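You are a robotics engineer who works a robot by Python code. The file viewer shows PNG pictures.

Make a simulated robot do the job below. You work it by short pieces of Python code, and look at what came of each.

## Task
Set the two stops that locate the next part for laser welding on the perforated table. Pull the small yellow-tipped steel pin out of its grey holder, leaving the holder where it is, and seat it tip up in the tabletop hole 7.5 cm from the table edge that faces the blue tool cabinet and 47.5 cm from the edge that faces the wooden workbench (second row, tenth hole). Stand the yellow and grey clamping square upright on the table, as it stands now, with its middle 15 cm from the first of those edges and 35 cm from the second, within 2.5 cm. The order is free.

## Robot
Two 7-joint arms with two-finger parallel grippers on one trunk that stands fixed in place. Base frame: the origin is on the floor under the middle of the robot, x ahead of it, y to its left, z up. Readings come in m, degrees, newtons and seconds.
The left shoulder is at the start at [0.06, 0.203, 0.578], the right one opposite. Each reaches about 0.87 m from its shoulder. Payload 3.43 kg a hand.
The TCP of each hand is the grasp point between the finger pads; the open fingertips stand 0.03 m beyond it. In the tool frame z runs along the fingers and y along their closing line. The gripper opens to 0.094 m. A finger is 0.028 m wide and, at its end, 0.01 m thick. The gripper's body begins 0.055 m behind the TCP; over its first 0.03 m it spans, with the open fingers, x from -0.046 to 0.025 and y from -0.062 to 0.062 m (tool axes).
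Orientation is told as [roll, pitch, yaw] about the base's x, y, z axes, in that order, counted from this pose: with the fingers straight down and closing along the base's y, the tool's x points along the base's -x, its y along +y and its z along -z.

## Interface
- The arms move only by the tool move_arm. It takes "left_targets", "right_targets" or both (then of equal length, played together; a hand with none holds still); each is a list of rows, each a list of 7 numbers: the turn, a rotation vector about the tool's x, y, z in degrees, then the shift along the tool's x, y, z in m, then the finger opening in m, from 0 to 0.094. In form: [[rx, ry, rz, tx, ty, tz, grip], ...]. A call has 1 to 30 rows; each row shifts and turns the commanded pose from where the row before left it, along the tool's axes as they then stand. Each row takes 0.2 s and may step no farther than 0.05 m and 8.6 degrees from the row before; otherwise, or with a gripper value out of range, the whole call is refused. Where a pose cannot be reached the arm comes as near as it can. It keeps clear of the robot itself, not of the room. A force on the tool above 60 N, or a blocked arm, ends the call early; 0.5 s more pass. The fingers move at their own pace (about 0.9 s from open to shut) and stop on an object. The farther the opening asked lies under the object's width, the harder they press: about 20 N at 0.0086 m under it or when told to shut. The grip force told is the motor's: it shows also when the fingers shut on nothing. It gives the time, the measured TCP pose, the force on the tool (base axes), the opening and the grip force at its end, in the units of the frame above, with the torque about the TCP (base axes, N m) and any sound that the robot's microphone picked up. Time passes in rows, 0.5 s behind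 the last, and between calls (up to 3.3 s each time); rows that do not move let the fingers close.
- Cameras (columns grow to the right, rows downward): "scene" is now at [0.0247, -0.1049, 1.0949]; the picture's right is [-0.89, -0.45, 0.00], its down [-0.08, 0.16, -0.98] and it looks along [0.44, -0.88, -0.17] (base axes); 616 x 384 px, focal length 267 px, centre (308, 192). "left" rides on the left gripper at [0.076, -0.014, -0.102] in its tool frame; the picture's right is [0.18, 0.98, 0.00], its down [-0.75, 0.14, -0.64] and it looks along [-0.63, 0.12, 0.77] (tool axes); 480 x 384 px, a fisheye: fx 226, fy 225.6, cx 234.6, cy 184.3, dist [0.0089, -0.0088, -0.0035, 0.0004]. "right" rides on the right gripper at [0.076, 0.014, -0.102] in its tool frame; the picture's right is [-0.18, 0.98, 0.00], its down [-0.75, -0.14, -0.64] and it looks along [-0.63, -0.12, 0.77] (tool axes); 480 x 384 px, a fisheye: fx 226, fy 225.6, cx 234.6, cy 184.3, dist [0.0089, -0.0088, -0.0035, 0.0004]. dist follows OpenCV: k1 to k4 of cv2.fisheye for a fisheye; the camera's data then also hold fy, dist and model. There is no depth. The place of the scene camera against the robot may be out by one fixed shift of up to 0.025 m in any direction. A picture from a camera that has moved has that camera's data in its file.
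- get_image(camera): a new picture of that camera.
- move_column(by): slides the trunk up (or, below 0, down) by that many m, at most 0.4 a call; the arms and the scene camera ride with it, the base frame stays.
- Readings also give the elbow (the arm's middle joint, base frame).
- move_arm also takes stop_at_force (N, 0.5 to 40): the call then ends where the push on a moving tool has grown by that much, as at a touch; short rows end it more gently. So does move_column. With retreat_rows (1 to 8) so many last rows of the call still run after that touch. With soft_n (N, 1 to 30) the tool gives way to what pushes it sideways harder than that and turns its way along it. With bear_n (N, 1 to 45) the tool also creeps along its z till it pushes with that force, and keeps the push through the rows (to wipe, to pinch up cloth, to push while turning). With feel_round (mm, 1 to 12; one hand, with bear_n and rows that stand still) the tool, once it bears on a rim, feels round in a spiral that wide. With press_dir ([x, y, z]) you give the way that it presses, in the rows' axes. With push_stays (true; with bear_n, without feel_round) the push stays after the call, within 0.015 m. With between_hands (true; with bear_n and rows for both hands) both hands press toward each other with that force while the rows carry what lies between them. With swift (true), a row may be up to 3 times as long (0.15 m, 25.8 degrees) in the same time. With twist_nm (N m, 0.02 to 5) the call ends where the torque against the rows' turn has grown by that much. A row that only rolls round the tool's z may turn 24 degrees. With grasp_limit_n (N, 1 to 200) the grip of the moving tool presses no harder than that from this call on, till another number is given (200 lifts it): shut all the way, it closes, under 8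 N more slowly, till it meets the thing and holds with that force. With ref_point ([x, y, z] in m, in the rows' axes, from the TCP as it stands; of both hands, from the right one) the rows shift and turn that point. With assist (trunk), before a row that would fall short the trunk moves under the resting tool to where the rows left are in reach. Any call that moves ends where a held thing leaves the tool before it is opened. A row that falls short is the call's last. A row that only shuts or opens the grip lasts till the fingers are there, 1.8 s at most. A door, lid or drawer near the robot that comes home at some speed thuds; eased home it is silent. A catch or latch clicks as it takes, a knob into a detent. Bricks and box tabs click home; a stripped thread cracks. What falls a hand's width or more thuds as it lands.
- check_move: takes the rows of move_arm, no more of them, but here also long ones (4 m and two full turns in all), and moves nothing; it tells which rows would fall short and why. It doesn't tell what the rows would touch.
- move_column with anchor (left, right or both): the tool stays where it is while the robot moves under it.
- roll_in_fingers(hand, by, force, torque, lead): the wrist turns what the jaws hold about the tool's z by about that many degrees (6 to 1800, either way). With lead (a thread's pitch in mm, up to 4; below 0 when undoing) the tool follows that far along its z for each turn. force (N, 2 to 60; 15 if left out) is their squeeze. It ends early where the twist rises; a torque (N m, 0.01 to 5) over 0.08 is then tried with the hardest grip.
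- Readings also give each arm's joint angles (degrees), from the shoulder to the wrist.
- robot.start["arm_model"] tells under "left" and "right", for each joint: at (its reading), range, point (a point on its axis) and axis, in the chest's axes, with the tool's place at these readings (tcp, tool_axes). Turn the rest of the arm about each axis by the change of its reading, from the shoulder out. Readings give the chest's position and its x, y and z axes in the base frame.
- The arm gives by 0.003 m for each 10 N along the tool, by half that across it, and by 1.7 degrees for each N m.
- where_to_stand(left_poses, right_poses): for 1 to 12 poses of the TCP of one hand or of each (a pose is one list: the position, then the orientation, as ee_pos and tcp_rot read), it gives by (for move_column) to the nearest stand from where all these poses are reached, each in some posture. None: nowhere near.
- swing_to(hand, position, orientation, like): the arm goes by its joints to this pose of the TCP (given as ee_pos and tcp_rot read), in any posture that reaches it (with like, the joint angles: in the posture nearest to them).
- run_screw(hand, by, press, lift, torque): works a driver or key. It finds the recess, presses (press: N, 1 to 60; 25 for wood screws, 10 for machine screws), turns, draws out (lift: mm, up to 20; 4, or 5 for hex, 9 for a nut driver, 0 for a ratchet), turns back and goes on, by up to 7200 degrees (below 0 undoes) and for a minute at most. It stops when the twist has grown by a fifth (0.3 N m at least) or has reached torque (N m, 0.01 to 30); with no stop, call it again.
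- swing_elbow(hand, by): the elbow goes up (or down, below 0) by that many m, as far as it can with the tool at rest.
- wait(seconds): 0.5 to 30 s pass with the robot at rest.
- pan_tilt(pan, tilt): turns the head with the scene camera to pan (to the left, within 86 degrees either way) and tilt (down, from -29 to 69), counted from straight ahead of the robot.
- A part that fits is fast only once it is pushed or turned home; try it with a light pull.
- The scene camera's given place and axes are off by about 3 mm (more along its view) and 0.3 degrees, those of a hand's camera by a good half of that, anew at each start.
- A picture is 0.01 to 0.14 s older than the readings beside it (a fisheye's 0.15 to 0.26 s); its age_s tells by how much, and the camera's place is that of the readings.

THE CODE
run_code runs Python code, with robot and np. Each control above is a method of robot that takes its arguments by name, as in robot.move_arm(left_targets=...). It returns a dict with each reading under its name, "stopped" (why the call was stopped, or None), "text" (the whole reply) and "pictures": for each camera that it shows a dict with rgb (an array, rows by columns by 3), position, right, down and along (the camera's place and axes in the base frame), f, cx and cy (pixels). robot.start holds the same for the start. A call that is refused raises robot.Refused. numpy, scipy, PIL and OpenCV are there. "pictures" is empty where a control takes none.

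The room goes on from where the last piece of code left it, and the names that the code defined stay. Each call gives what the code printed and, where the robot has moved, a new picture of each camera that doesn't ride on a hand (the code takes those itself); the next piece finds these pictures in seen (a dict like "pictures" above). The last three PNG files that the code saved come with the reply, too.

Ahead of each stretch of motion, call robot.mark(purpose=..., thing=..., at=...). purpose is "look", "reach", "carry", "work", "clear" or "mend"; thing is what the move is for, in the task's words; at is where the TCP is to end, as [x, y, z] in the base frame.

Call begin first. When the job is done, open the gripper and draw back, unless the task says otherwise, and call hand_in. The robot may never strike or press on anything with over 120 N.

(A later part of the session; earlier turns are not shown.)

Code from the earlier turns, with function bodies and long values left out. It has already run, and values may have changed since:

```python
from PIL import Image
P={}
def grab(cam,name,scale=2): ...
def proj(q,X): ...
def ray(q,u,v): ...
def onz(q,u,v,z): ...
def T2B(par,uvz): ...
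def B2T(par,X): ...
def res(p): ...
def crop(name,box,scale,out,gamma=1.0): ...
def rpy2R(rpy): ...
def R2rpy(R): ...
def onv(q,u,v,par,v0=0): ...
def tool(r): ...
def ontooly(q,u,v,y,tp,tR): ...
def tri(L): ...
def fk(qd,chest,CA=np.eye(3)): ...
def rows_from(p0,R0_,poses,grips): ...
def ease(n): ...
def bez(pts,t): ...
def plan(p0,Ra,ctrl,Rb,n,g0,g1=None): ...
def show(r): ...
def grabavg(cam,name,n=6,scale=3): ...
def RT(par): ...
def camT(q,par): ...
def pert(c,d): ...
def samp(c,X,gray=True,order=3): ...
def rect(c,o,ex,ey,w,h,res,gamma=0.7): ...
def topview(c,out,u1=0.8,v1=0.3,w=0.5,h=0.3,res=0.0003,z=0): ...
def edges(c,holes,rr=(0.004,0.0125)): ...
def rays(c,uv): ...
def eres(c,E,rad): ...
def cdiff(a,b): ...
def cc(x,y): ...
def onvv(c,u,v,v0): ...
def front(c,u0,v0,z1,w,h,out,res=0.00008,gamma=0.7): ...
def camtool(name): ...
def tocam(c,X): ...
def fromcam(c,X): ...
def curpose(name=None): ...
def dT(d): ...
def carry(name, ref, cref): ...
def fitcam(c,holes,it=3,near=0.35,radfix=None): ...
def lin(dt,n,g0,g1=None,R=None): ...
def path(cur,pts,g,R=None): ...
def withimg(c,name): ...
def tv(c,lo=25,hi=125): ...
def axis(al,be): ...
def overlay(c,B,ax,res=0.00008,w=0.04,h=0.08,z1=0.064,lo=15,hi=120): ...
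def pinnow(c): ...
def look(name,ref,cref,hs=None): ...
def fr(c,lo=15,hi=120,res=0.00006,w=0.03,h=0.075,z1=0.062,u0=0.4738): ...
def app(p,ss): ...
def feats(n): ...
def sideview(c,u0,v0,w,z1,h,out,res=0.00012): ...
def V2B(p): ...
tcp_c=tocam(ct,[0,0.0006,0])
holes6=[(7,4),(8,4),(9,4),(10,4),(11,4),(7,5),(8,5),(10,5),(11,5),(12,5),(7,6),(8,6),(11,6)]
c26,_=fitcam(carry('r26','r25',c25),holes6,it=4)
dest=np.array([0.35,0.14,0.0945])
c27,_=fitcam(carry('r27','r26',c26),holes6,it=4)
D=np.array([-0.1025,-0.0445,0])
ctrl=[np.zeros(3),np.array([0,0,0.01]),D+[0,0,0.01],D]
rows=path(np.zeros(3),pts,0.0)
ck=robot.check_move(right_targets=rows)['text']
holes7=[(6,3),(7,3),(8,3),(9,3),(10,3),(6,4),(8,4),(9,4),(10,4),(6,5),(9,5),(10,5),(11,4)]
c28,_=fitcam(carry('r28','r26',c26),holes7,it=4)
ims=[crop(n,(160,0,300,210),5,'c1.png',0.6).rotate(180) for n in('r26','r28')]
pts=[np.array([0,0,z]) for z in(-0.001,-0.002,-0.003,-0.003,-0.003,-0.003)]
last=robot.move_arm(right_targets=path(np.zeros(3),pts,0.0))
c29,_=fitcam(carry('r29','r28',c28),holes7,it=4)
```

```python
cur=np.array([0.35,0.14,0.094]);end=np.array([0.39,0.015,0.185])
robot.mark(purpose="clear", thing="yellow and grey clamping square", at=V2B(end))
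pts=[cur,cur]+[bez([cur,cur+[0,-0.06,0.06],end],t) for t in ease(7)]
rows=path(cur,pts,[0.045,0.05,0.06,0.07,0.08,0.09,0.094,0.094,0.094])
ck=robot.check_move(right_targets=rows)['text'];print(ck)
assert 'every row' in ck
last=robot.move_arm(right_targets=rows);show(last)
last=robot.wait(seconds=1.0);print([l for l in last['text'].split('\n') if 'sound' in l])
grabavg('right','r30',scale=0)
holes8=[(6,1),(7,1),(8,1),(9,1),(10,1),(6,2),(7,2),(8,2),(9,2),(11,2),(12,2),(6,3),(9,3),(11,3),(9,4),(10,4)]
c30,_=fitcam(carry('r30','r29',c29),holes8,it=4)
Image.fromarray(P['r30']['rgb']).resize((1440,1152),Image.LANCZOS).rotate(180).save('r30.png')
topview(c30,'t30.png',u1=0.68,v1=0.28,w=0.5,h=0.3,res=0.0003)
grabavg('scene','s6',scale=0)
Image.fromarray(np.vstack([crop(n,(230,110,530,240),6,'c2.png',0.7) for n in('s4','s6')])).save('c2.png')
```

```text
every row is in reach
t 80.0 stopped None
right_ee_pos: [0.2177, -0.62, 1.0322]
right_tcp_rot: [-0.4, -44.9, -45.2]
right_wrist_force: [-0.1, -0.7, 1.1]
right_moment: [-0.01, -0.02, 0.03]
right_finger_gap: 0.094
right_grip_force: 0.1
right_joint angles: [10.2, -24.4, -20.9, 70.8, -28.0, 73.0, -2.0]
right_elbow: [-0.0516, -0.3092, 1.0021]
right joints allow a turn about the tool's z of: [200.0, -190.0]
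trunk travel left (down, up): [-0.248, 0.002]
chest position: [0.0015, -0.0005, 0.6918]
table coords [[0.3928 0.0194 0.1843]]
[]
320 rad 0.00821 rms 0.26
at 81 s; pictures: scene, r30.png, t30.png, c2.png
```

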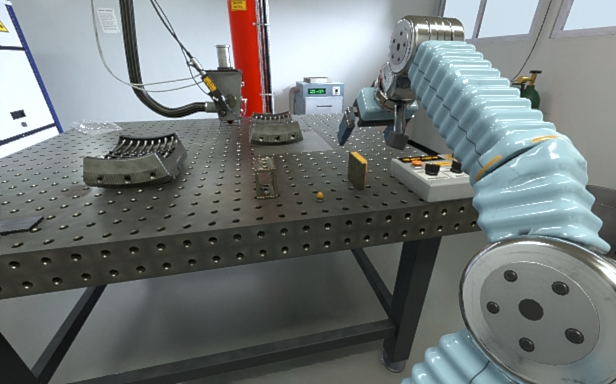

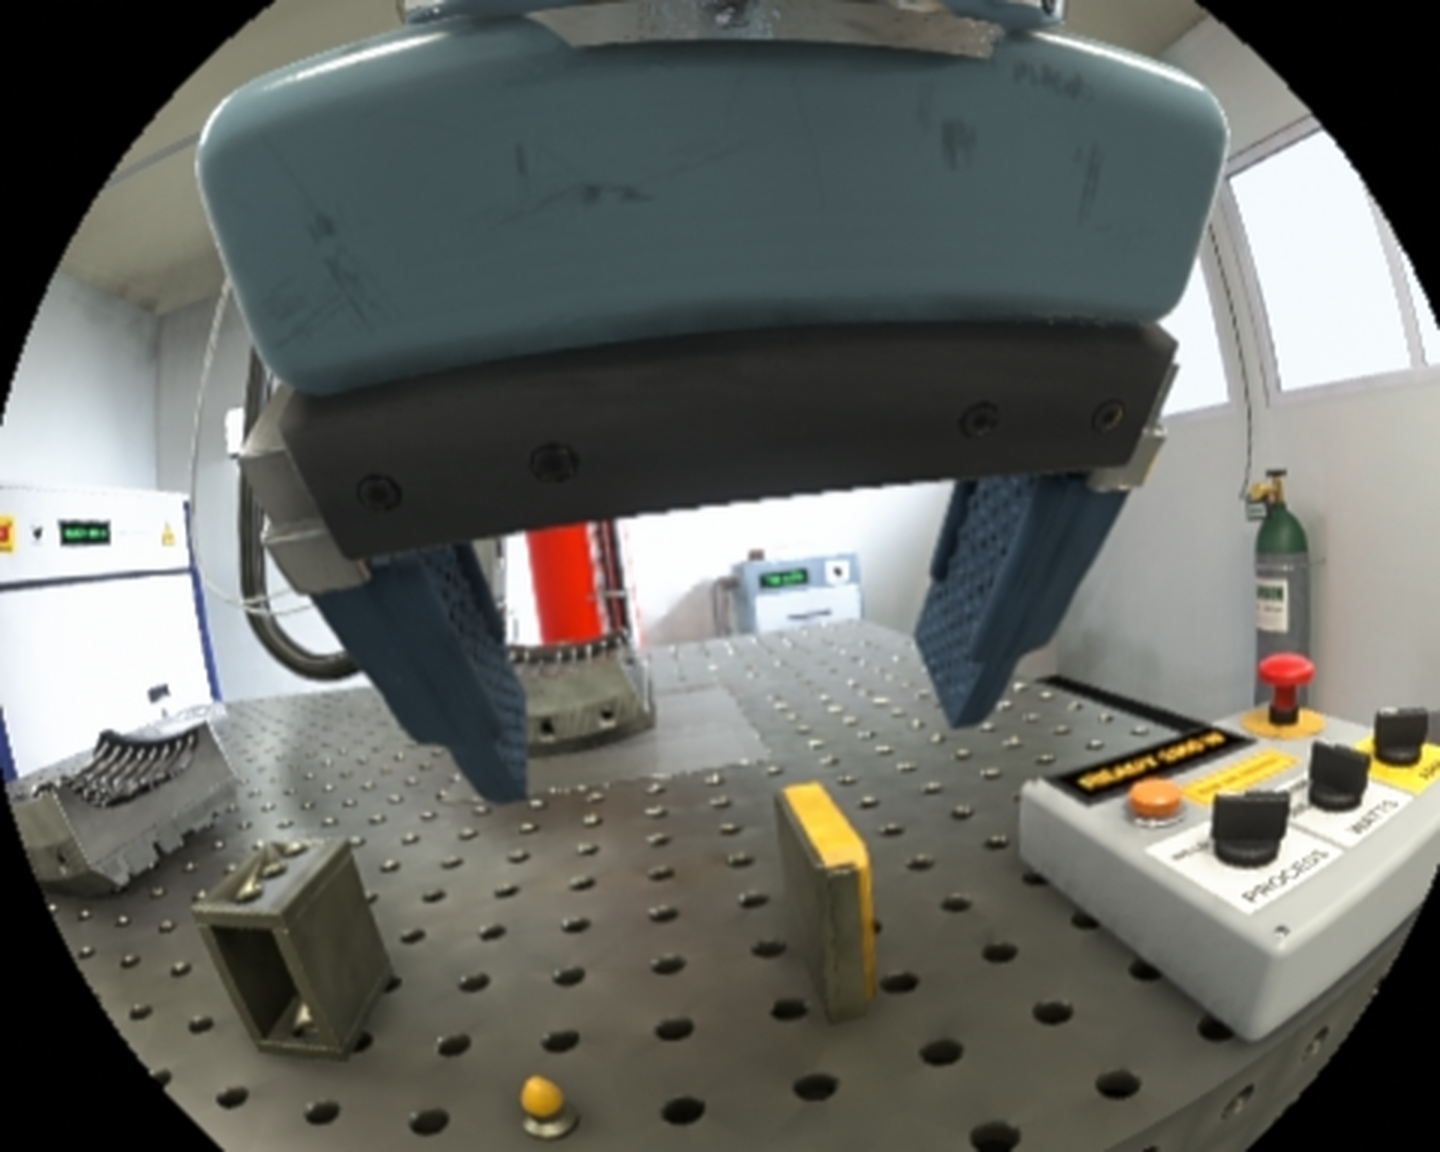

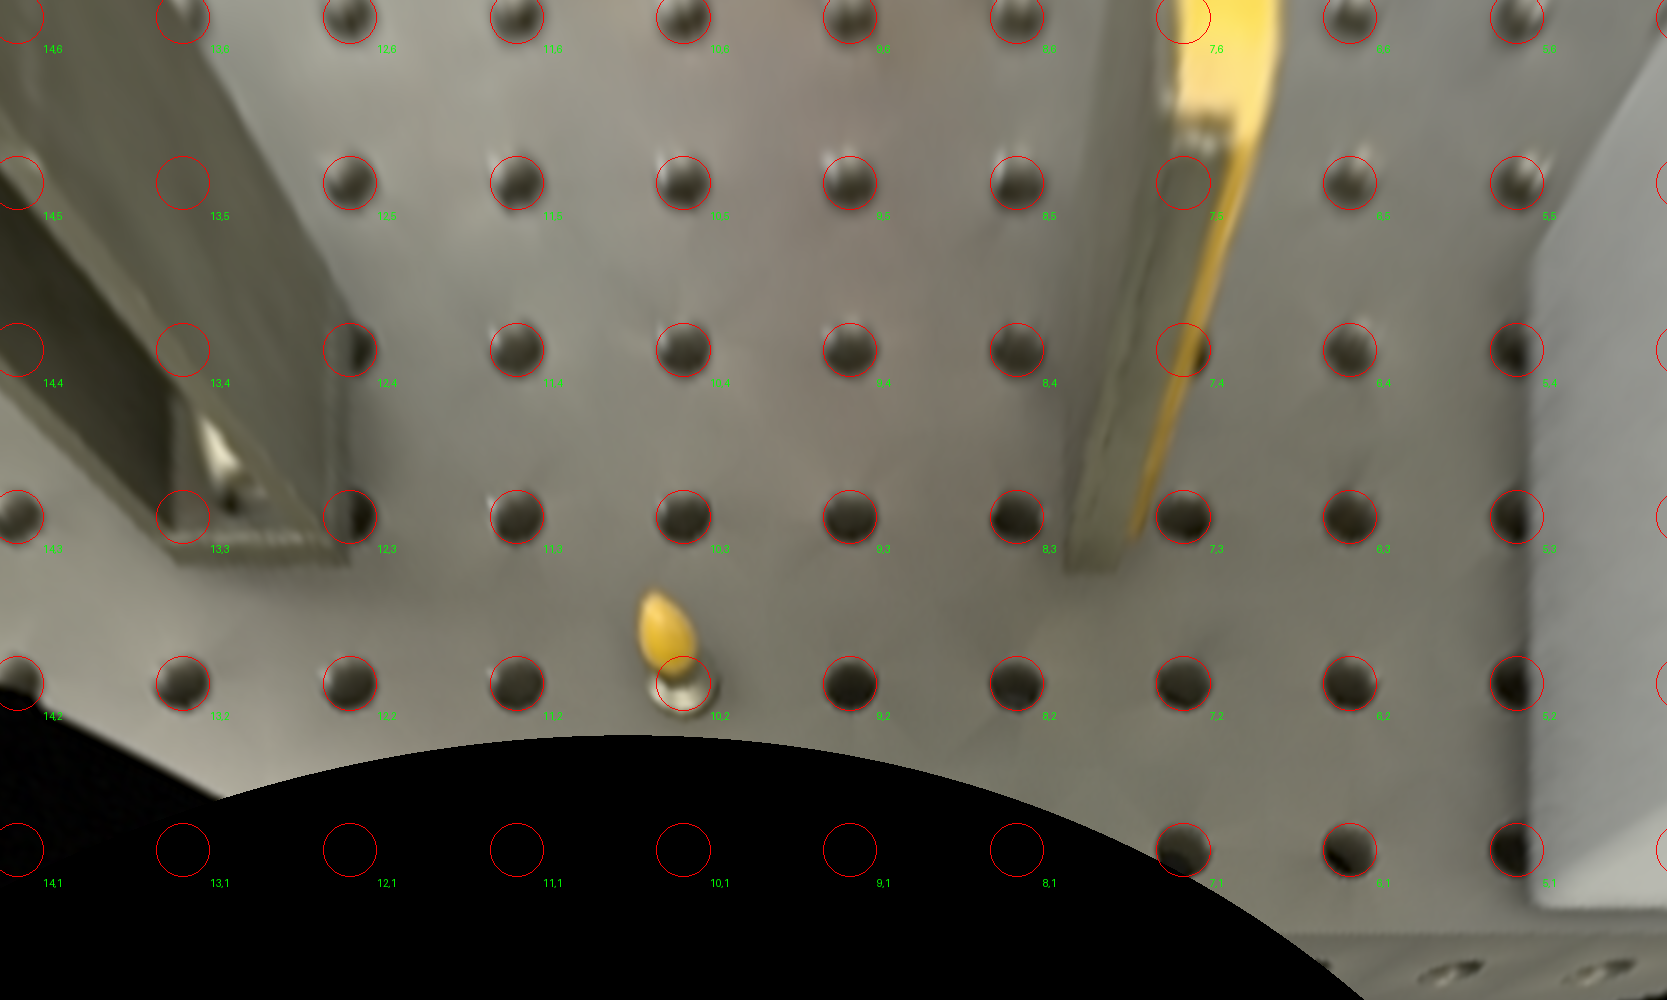

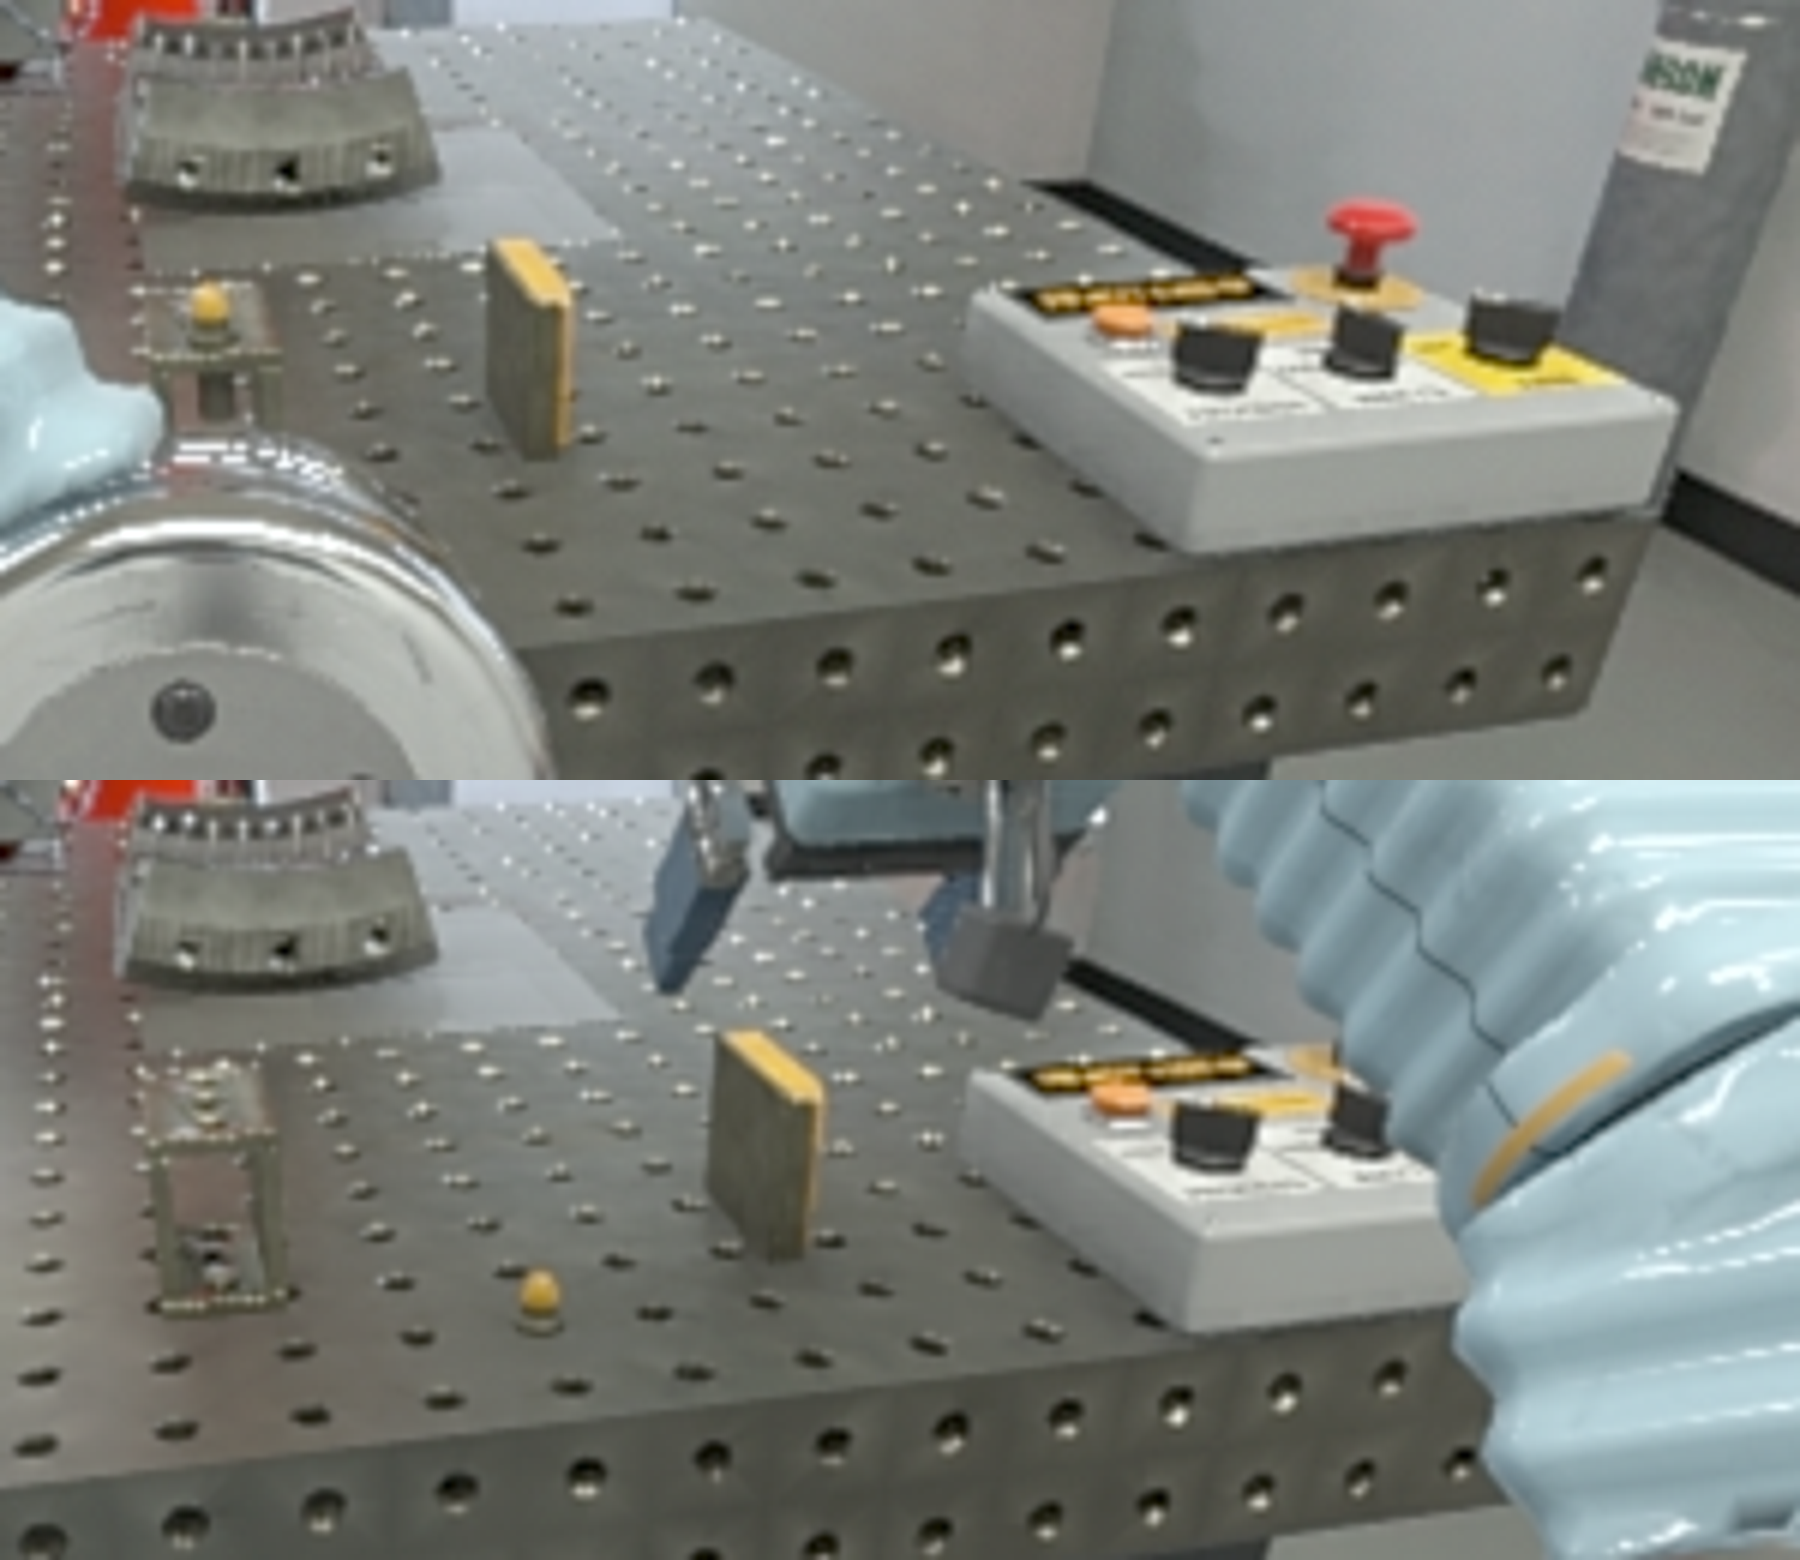

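Request:
hand_in()

```text
Handed in.
```

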